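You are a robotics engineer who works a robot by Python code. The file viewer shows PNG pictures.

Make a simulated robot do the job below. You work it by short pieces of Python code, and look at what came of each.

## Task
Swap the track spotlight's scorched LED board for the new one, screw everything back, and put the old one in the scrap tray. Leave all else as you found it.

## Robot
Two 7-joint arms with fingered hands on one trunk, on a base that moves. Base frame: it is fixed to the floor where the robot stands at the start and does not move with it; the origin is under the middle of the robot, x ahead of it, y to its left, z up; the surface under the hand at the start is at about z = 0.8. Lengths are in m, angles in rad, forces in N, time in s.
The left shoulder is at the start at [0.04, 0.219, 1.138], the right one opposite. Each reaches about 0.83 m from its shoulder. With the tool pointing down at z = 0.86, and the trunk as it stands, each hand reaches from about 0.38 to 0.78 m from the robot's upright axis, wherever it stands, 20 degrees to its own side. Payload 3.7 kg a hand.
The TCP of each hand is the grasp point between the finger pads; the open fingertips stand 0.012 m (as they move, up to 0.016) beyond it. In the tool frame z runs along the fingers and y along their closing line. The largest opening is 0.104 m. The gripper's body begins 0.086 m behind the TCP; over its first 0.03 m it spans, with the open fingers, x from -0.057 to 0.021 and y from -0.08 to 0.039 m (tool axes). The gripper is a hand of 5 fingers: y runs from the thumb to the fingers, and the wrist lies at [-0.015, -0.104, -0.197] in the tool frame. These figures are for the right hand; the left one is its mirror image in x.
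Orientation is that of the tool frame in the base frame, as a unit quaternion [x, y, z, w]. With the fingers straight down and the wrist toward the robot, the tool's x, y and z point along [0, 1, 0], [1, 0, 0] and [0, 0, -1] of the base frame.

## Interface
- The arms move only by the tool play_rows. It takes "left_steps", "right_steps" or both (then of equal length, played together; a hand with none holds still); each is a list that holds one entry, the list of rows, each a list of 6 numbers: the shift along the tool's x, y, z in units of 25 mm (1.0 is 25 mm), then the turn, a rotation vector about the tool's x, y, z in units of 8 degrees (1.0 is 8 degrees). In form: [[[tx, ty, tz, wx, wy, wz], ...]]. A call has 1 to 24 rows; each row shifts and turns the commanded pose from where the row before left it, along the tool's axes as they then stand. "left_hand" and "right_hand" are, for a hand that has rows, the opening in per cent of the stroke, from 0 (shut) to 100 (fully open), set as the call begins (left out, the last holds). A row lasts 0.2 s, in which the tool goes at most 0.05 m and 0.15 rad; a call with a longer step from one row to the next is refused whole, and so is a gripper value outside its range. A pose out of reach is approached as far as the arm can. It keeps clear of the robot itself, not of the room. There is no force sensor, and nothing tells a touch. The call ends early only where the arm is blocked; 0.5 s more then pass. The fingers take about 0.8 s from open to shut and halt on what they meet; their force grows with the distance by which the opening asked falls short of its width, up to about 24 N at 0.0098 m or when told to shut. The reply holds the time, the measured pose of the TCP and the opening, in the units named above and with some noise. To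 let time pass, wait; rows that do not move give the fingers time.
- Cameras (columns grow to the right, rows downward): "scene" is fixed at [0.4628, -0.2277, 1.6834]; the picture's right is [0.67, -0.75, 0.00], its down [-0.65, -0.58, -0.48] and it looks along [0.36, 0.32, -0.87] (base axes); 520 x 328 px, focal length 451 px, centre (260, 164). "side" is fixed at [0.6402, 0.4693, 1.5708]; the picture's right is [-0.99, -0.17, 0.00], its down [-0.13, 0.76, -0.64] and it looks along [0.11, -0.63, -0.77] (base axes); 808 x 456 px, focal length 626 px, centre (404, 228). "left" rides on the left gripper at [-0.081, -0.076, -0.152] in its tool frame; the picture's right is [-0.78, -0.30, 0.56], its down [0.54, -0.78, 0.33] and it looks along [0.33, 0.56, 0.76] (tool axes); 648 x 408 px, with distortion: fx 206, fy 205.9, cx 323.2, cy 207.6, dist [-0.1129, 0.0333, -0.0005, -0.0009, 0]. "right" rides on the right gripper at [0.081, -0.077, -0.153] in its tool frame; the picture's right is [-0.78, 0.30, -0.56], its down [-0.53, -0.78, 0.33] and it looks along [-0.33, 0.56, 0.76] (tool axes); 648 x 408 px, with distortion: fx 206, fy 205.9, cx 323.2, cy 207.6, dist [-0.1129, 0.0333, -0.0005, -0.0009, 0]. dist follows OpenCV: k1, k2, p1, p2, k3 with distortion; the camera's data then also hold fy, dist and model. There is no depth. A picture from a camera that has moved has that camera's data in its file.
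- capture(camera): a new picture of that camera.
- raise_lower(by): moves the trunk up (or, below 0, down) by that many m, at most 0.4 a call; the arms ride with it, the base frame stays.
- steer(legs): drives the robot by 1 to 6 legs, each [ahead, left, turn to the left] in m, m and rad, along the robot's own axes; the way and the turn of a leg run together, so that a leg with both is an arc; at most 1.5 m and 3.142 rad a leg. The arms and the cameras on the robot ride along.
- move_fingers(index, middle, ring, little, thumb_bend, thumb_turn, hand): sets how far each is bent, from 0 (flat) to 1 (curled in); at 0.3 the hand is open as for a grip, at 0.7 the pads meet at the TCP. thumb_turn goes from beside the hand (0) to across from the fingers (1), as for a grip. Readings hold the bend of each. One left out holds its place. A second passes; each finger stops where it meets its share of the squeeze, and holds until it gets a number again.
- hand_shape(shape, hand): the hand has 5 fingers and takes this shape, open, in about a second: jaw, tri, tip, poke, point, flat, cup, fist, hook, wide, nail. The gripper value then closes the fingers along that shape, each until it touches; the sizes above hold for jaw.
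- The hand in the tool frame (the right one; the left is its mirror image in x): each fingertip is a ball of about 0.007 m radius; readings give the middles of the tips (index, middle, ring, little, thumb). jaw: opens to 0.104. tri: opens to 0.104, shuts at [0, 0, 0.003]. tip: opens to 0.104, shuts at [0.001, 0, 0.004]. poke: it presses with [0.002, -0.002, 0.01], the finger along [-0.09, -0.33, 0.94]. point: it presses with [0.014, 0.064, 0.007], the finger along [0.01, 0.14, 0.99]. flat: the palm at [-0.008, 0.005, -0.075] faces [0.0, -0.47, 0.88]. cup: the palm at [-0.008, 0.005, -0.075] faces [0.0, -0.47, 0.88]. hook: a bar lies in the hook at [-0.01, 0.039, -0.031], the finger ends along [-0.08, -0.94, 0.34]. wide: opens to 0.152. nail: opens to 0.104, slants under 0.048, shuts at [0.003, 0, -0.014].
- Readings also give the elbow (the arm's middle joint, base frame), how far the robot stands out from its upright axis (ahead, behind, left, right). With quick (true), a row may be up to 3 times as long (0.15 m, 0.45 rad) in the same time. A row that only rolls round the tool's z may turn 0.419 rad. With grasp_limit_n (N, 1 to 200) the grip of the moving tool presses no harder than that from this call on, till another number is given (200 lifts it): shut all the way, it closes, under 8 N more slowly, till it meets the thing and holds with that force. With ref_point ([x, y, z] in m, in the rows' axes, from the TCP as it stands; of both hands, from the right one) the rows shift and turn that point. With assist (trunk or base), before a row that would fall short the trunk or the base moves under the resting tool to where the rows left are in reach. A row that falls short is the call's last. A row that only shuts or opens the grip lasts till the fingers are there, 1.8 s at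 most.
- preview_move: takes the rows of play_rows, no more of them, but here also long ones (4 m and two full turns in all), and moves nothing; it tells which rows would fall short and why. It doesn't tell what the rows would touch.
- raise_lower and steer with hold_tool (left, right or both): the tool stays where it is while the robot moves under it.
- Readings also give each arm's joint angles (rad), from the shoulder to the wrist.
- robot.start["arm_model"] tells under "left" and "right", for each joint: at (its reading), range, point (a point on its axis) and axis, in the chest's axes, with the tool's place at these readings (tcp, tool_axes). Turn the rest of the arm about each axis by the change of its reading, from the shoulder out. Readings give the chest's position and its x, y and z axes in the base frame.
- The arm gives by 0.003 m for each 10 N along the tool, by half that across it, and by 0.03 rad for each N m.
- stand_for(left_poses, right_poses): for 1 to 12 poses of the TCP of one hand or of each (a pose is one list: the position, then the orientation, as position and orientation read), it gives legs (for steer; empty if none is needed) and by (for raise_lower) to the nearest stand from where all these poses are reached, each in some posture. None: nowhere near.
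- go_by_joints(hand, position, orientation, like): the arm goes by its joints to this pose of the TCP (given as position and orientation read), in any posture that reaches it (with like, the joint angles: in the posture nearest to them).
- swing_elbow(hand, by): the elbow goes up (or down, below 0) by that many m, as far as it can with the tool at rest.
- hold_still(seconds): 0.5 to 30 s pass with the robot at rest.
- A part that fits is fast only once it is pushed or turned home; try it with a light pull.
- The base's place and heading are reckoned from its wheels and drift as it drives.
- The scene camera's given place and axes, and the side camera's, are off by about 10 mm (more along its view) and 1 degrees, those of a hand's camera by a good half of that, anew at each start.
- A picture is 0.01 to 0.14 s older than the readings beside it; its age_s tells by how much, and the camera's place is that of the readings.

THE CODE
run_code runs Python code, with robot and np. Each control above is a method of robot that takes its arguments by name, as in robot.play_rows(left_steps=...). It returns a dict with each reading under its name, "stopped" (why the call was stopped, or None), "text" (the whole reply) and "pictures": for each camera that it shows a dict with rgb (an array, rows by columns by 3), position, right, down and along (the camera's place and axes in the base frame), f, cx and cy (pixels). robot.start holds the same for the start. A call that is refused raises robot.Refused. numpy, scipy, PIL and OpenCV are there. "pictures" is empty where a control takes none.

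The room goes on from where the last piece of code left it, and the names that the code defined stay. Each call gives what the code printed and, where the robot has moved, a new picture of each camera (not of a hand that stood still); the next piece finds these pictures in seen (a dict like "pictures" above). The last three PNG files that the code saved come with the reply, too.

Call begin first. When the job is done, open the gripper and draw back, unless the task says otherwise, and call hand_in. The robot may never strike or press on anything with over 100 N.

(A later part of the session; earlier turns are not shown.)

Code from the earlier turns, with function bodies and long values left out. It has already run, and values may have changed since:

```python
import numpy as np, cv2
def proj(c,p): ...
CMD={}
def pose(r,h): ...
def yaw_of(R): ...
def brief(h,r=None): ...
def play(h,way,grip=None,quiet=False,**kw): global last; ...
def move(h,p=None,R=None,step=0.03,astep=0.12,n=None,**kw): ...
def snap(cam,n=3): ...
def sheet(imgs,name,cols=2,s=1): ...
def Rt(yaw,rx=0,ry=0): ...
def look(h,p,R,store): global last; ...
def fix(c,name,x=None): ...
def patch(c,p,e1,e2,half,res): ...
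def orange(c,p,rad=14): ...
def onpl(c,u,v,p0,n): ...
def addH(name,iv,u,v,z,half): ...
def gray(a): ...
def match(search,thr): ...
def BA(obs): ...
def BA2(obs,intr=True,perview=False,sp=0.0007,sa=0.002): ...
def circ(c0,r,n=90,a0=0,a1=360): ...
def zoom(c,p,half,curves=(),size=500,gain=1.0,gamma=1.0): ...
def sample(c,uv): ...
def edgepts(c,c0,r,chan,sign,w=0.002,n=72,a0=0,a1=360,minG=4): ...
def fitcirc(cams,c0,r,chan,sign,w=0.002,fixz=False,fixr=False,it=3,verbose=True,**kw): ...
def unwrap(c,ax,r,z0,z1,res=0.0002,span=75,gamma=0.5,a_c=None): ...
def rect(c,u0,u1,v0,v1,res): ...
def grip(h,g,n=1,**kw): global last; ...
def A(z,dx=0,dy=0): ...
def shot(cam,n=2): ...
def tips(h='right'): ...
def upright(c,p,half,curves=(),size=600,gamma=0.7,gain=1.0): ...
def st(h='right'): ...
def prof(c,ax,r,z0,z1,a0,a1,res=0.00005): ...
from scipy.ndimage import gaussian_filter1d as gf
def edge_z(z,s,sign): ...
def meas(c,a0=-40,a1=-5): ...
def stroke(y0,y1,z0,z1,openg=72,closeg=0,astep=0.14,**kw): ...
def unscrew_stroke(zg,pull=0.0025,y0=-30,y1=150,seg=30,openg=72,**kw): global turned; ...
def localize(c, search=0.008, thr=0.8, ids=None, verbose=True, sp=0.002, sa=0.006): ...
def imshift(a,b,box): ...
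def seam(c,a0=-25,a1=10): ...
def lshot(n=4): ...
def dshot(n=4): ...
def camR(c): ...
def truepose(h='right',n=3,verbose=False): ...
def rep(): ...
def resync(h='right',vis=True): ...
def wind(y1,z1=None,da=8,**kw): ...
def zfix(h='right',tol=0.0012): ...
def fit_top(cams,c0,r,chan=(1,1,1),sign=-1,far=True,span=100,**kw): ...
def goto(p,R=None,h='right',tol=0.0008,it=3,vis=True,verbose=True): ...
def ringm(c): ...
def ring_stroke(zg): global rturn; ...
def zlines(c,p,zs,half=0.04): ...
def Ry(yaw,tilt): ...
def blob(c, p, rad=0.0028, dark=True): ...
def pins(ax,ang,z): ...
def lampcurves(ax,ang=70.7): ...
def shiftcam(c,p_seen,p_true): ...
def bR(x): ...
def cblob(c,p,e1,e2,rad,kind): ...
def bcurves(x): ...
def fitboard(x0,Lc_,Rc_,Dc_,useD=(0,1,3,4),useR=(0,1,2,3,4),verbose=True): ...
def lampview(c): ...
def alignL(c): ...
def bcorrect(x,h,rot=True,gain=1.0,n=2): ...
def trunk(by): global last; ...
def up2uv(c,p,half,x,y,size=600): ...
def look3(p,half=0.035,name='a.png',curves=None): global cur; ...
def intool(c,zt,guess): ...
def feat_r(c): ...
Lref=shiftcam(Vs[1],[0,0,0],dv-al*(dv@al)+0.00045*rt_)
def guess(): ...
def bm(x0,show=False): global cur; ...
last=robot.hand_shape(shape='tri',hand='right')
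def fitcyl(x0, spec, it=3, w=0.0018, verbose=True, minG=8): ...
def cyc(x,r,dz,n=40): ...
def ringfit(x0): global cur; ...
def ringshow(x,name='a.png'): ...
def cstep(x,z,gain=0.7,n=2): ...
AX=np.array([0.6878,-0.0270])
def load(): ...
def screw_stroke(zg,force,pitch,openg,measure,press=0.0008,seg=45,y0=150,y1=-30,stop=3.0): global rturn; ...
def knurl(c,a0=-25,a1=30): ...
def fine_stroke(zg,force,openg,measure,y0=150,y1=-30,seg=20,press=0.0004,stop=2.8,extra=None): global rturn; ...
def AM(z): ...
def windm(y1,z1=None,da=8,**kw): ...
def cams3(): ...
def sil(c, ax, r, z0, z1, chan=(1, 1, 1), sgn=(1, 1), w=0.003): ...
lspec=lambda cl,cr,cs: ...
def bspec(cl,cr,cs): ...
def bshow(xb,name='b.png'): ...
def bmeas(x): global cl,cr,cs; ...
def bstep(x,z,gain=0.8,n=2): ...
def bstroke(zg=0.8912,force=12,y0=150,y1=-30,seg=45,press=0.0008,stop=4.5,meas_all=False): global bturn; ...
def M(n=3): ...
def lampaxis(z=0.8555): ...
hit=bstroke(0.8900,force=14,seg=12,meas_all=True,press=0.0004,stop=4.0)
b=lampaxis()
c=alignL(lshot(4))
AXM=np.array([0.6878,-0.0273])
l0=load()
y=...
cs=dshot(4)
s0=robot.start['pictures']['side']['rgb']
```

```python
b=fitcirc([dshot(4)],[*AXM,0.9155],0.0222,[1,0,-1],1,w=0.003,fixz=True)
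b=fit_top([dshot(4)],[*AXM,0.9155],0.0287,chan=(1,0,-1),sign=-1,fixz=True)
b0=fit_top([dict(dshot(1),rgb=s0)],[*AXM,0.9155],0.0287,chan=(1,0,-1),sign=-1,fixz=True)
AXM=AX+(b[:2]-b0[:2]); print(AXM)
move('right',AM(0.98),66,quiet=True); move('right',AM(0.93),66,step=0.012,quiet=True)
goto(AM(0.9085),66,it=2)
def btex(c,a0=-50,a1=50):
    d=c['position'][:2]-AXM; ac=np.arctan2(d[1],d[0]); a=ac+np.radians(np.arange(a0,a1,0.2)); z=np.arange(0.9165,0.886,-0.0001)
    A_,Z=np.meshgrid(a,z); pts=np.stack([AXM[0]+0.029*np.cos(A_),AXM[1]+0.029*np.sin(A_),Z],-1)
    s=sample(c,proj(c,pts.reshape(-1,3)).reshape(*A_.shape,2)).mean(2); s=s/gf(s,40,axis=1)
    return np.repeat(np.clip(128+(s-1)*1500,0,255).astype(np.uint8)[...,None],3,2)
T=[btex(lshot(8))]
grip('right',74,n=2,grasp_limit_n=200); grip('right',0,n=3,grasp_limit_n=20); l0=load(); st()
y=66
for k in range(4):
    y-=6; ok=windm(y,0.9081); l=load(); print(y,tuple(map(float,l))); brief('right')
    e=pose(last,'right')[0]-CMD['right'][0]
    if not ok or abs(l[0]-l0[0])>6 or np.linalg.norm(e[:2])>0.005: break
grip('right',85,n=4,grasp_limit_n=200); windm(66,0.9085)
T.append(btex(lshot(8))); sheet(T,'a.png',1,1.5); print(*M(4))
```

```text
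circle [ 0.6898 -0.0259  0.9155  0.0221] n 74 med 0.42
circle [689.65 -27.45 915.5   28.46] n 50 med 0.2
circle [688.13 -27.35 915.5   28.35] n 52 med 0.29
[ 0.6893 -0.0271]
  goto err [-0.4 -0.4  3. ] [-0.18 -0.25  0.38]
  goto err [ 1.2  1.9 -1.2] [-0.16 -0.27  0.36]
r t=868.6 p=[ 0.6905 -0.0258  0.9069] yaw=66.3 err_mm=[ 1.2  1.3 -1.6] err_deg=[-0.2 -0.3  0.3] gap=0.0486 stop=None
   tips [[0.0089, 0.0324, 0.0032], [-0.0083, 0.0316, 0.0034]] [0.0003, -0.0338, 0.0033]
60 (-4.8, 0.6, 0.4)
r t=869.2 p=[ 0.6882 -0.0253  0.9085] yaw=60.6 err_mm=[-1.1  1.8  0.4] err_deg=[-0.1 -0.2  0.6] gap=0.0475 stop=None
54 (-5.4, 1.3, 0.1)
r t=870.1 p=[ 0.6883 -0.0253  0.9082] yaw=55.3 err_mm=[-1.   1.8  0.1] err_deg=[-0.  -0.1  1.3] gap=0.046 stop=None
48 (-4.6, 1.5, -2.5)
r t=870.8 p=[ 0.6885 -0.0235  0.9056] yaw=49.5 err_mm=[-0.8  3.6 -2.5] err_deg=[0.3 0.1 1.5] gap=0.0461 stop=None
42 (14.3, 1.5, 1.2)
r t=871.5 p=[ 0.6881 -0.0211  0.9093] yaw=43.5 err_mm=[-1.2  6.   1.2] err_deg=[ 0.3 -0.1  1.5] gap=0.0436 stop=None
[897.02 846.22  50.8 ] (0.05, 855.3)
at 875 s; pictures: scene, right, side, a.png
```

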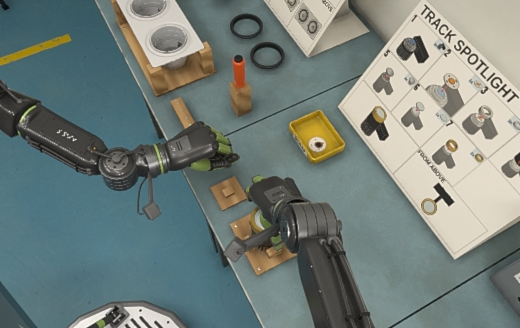

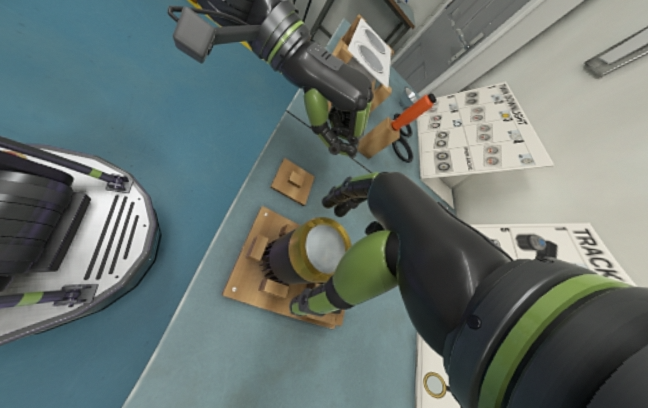

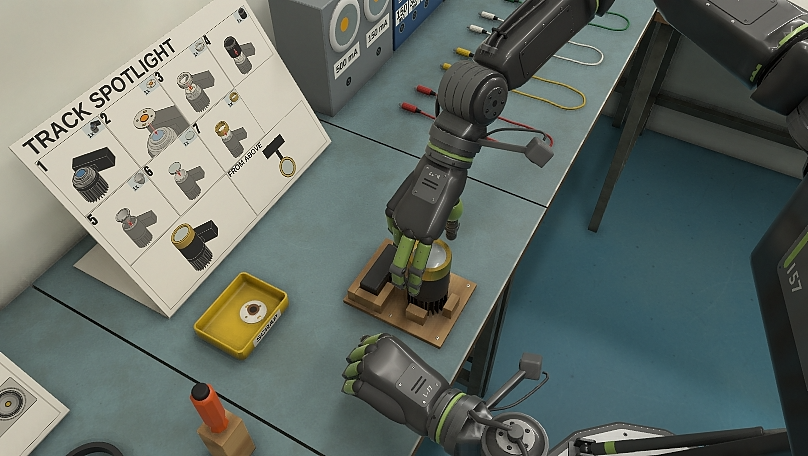

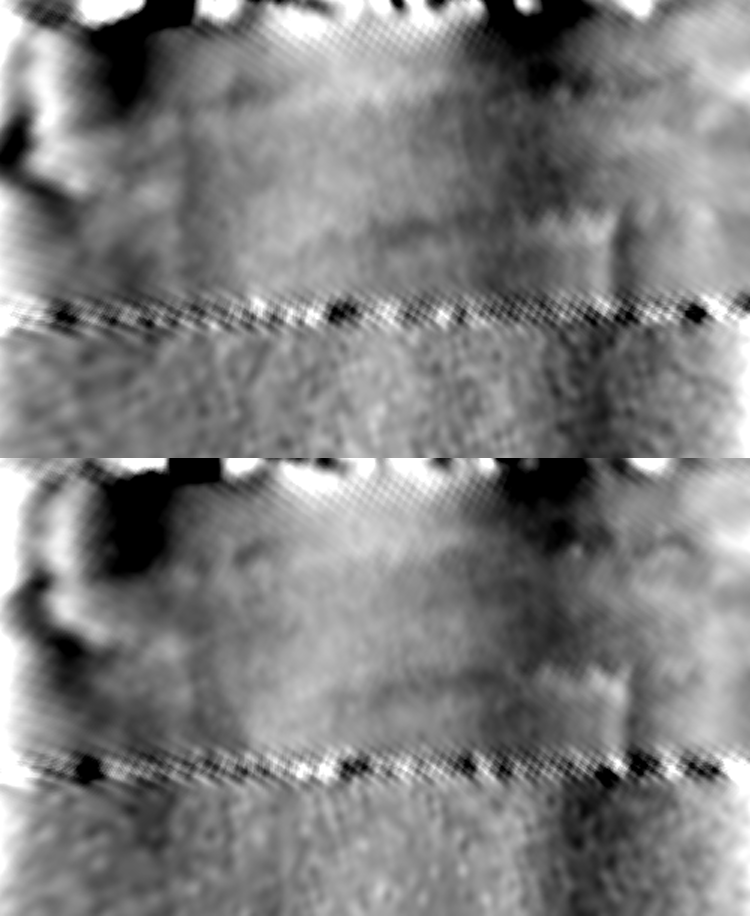

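```python
move('right',AM(0.98),50,step=0.012,quiet=True)
move('right',[0.66,-0.26,1.05],0)
cl=lshot(4); sheet([upright(cl,AM(0.86),0.07)],'c.png',1)
print(CMD['left'][0]); resync('left',vis=False)
move('left',CMD['left'][0]+[0,0.01,0.06],None,step=0.015,quiet=True)
move('left',[0.72,0.22,1.02],None,step=0.025)
move('left',[0.58,0.44,1.10],0,step=0.03)
robot.hand_shape(shape='jaw',hand='left'); last=robot.hand_shape(shape='jaw',hand='right')
robot.hold_still(seconds=2)
cs=snap('side',4); cc=snap('scene',4)
sheet([robot.start['pictures']['side']['rgb'],cs['rgb'].astype(np.uint8)],'a.png',1,1.5)
sheet([robot.start['pictures']['scene']['rgb'],cc['rgb'].astype(np.uint8)],'b.png',1,2)
```

```text
r t=879.7 p=[ 0.6607 -0.2589  1.051 ] yaw=0.3 err_mm=[0.7 1.1 1. ] err_deg=[0.  0.  0.3] gap=0.0888 stop=None
[0.755 0.125 0.875]
l t=882.7 p=[0.7204 0.2209 1.0201] yaw=-25.0 err_mm=[0.4 0.9 0.1] err_deg=[-0.1 -0.1 -0.1] gap=0.0001 stop=None
l t=885.4 p=[0.5799 0.4401 1.0999] yaw=-0.5 err_mm=[-0.1  0.1 -0.1] err_deg=[-0.4 -0.1 -0.5] gap=0.0001 stop=None
at 889 s; pictures: scene, right, left, side, c.png, a.png, b.png
```

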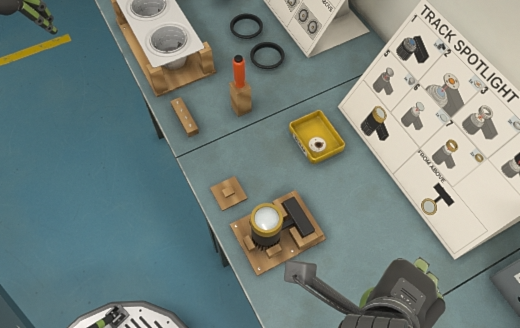

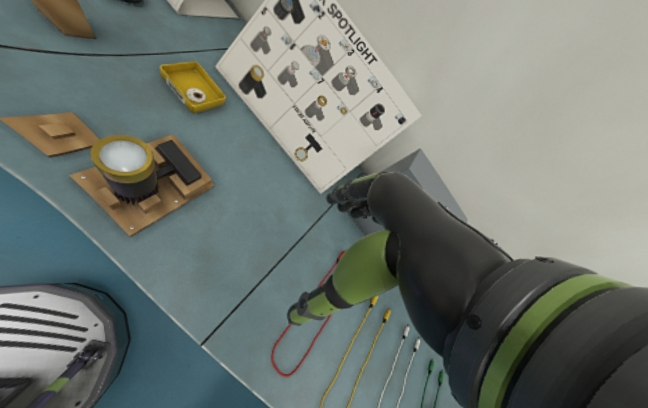

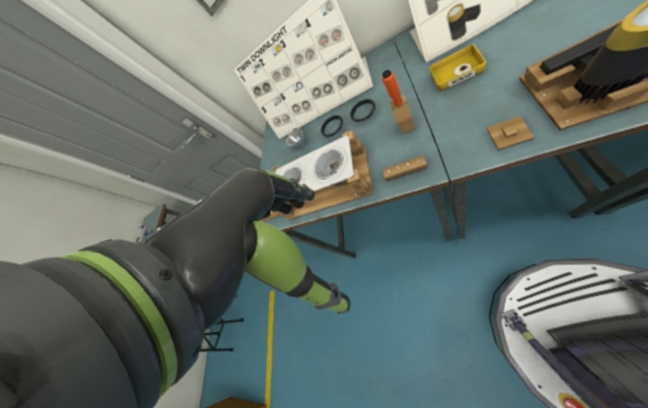

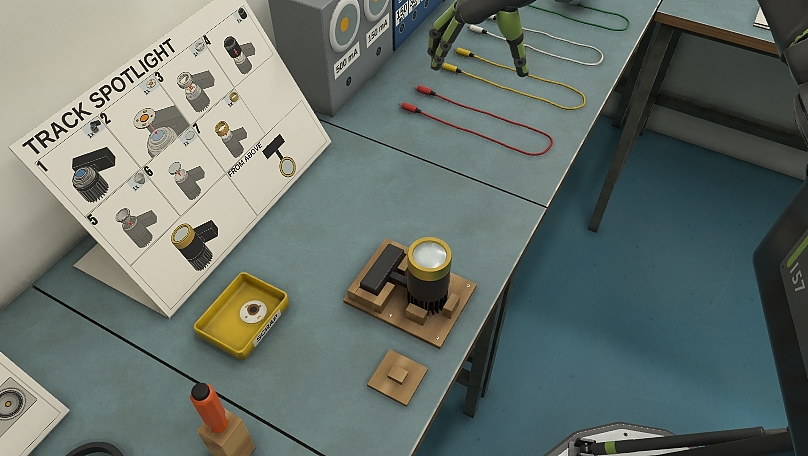

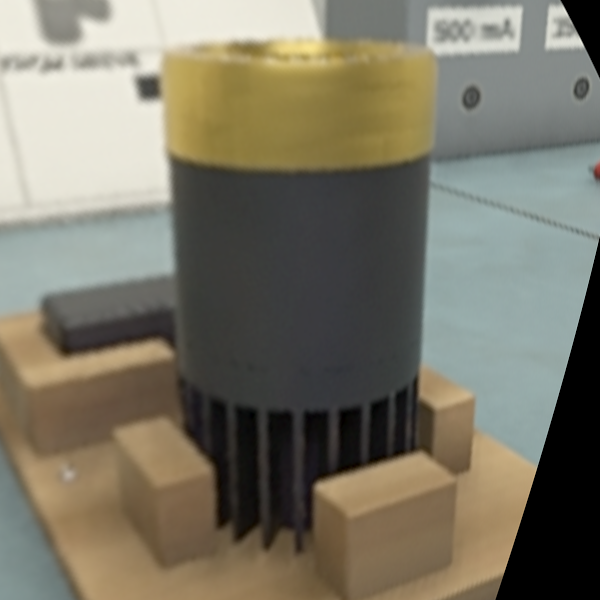

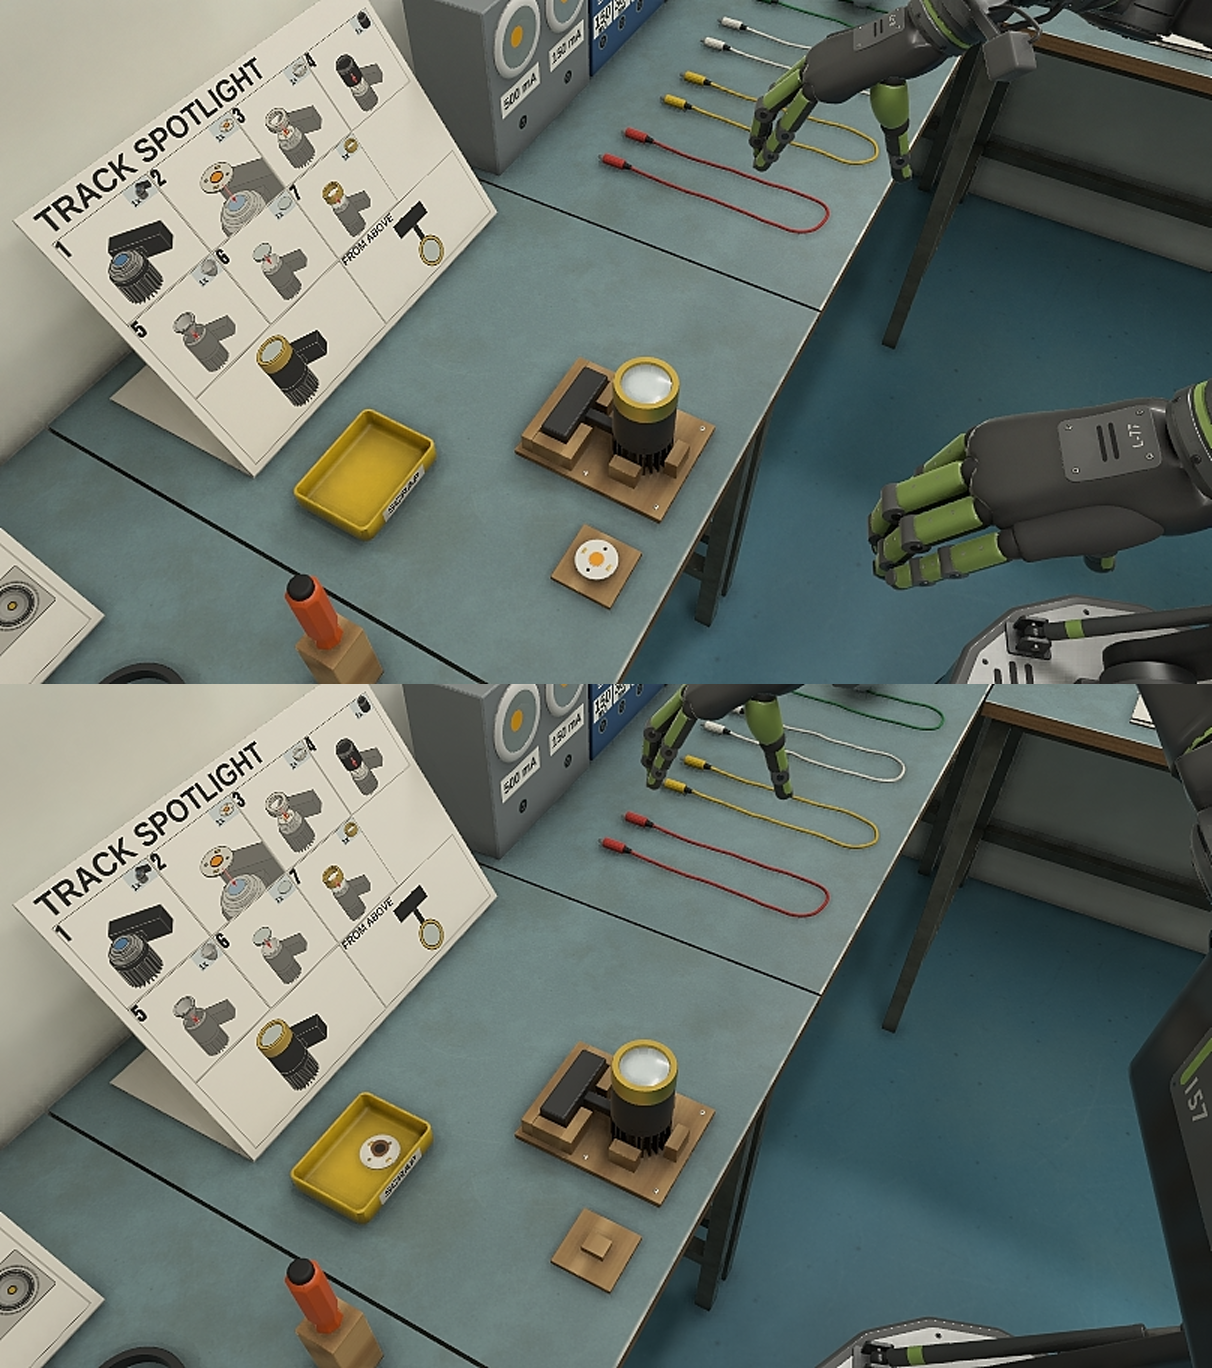

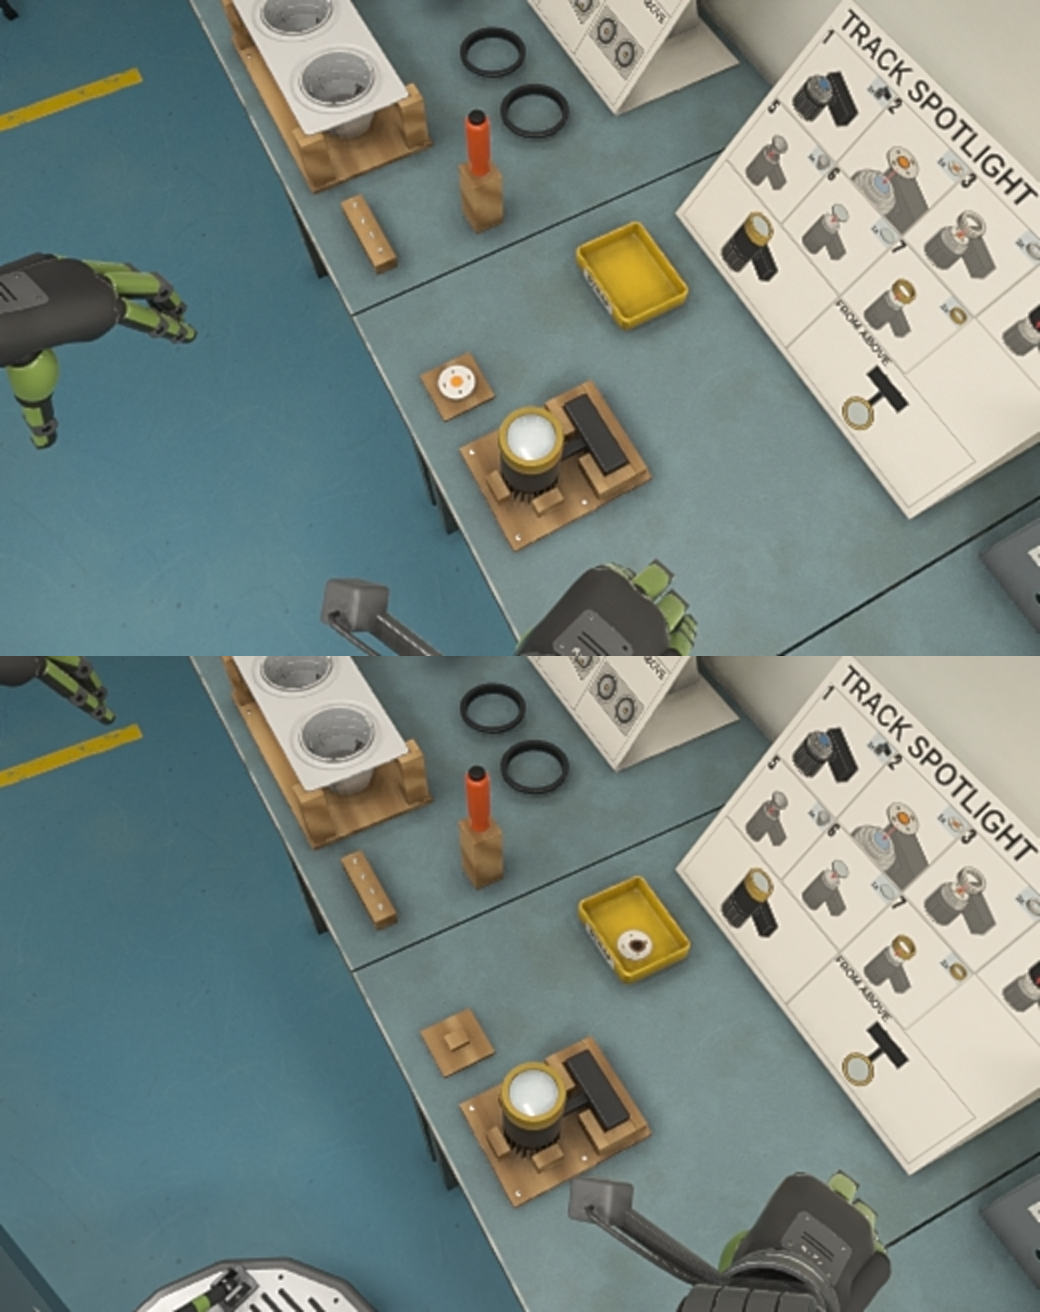

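Request:
hand_in()

```text
Handed in.
```

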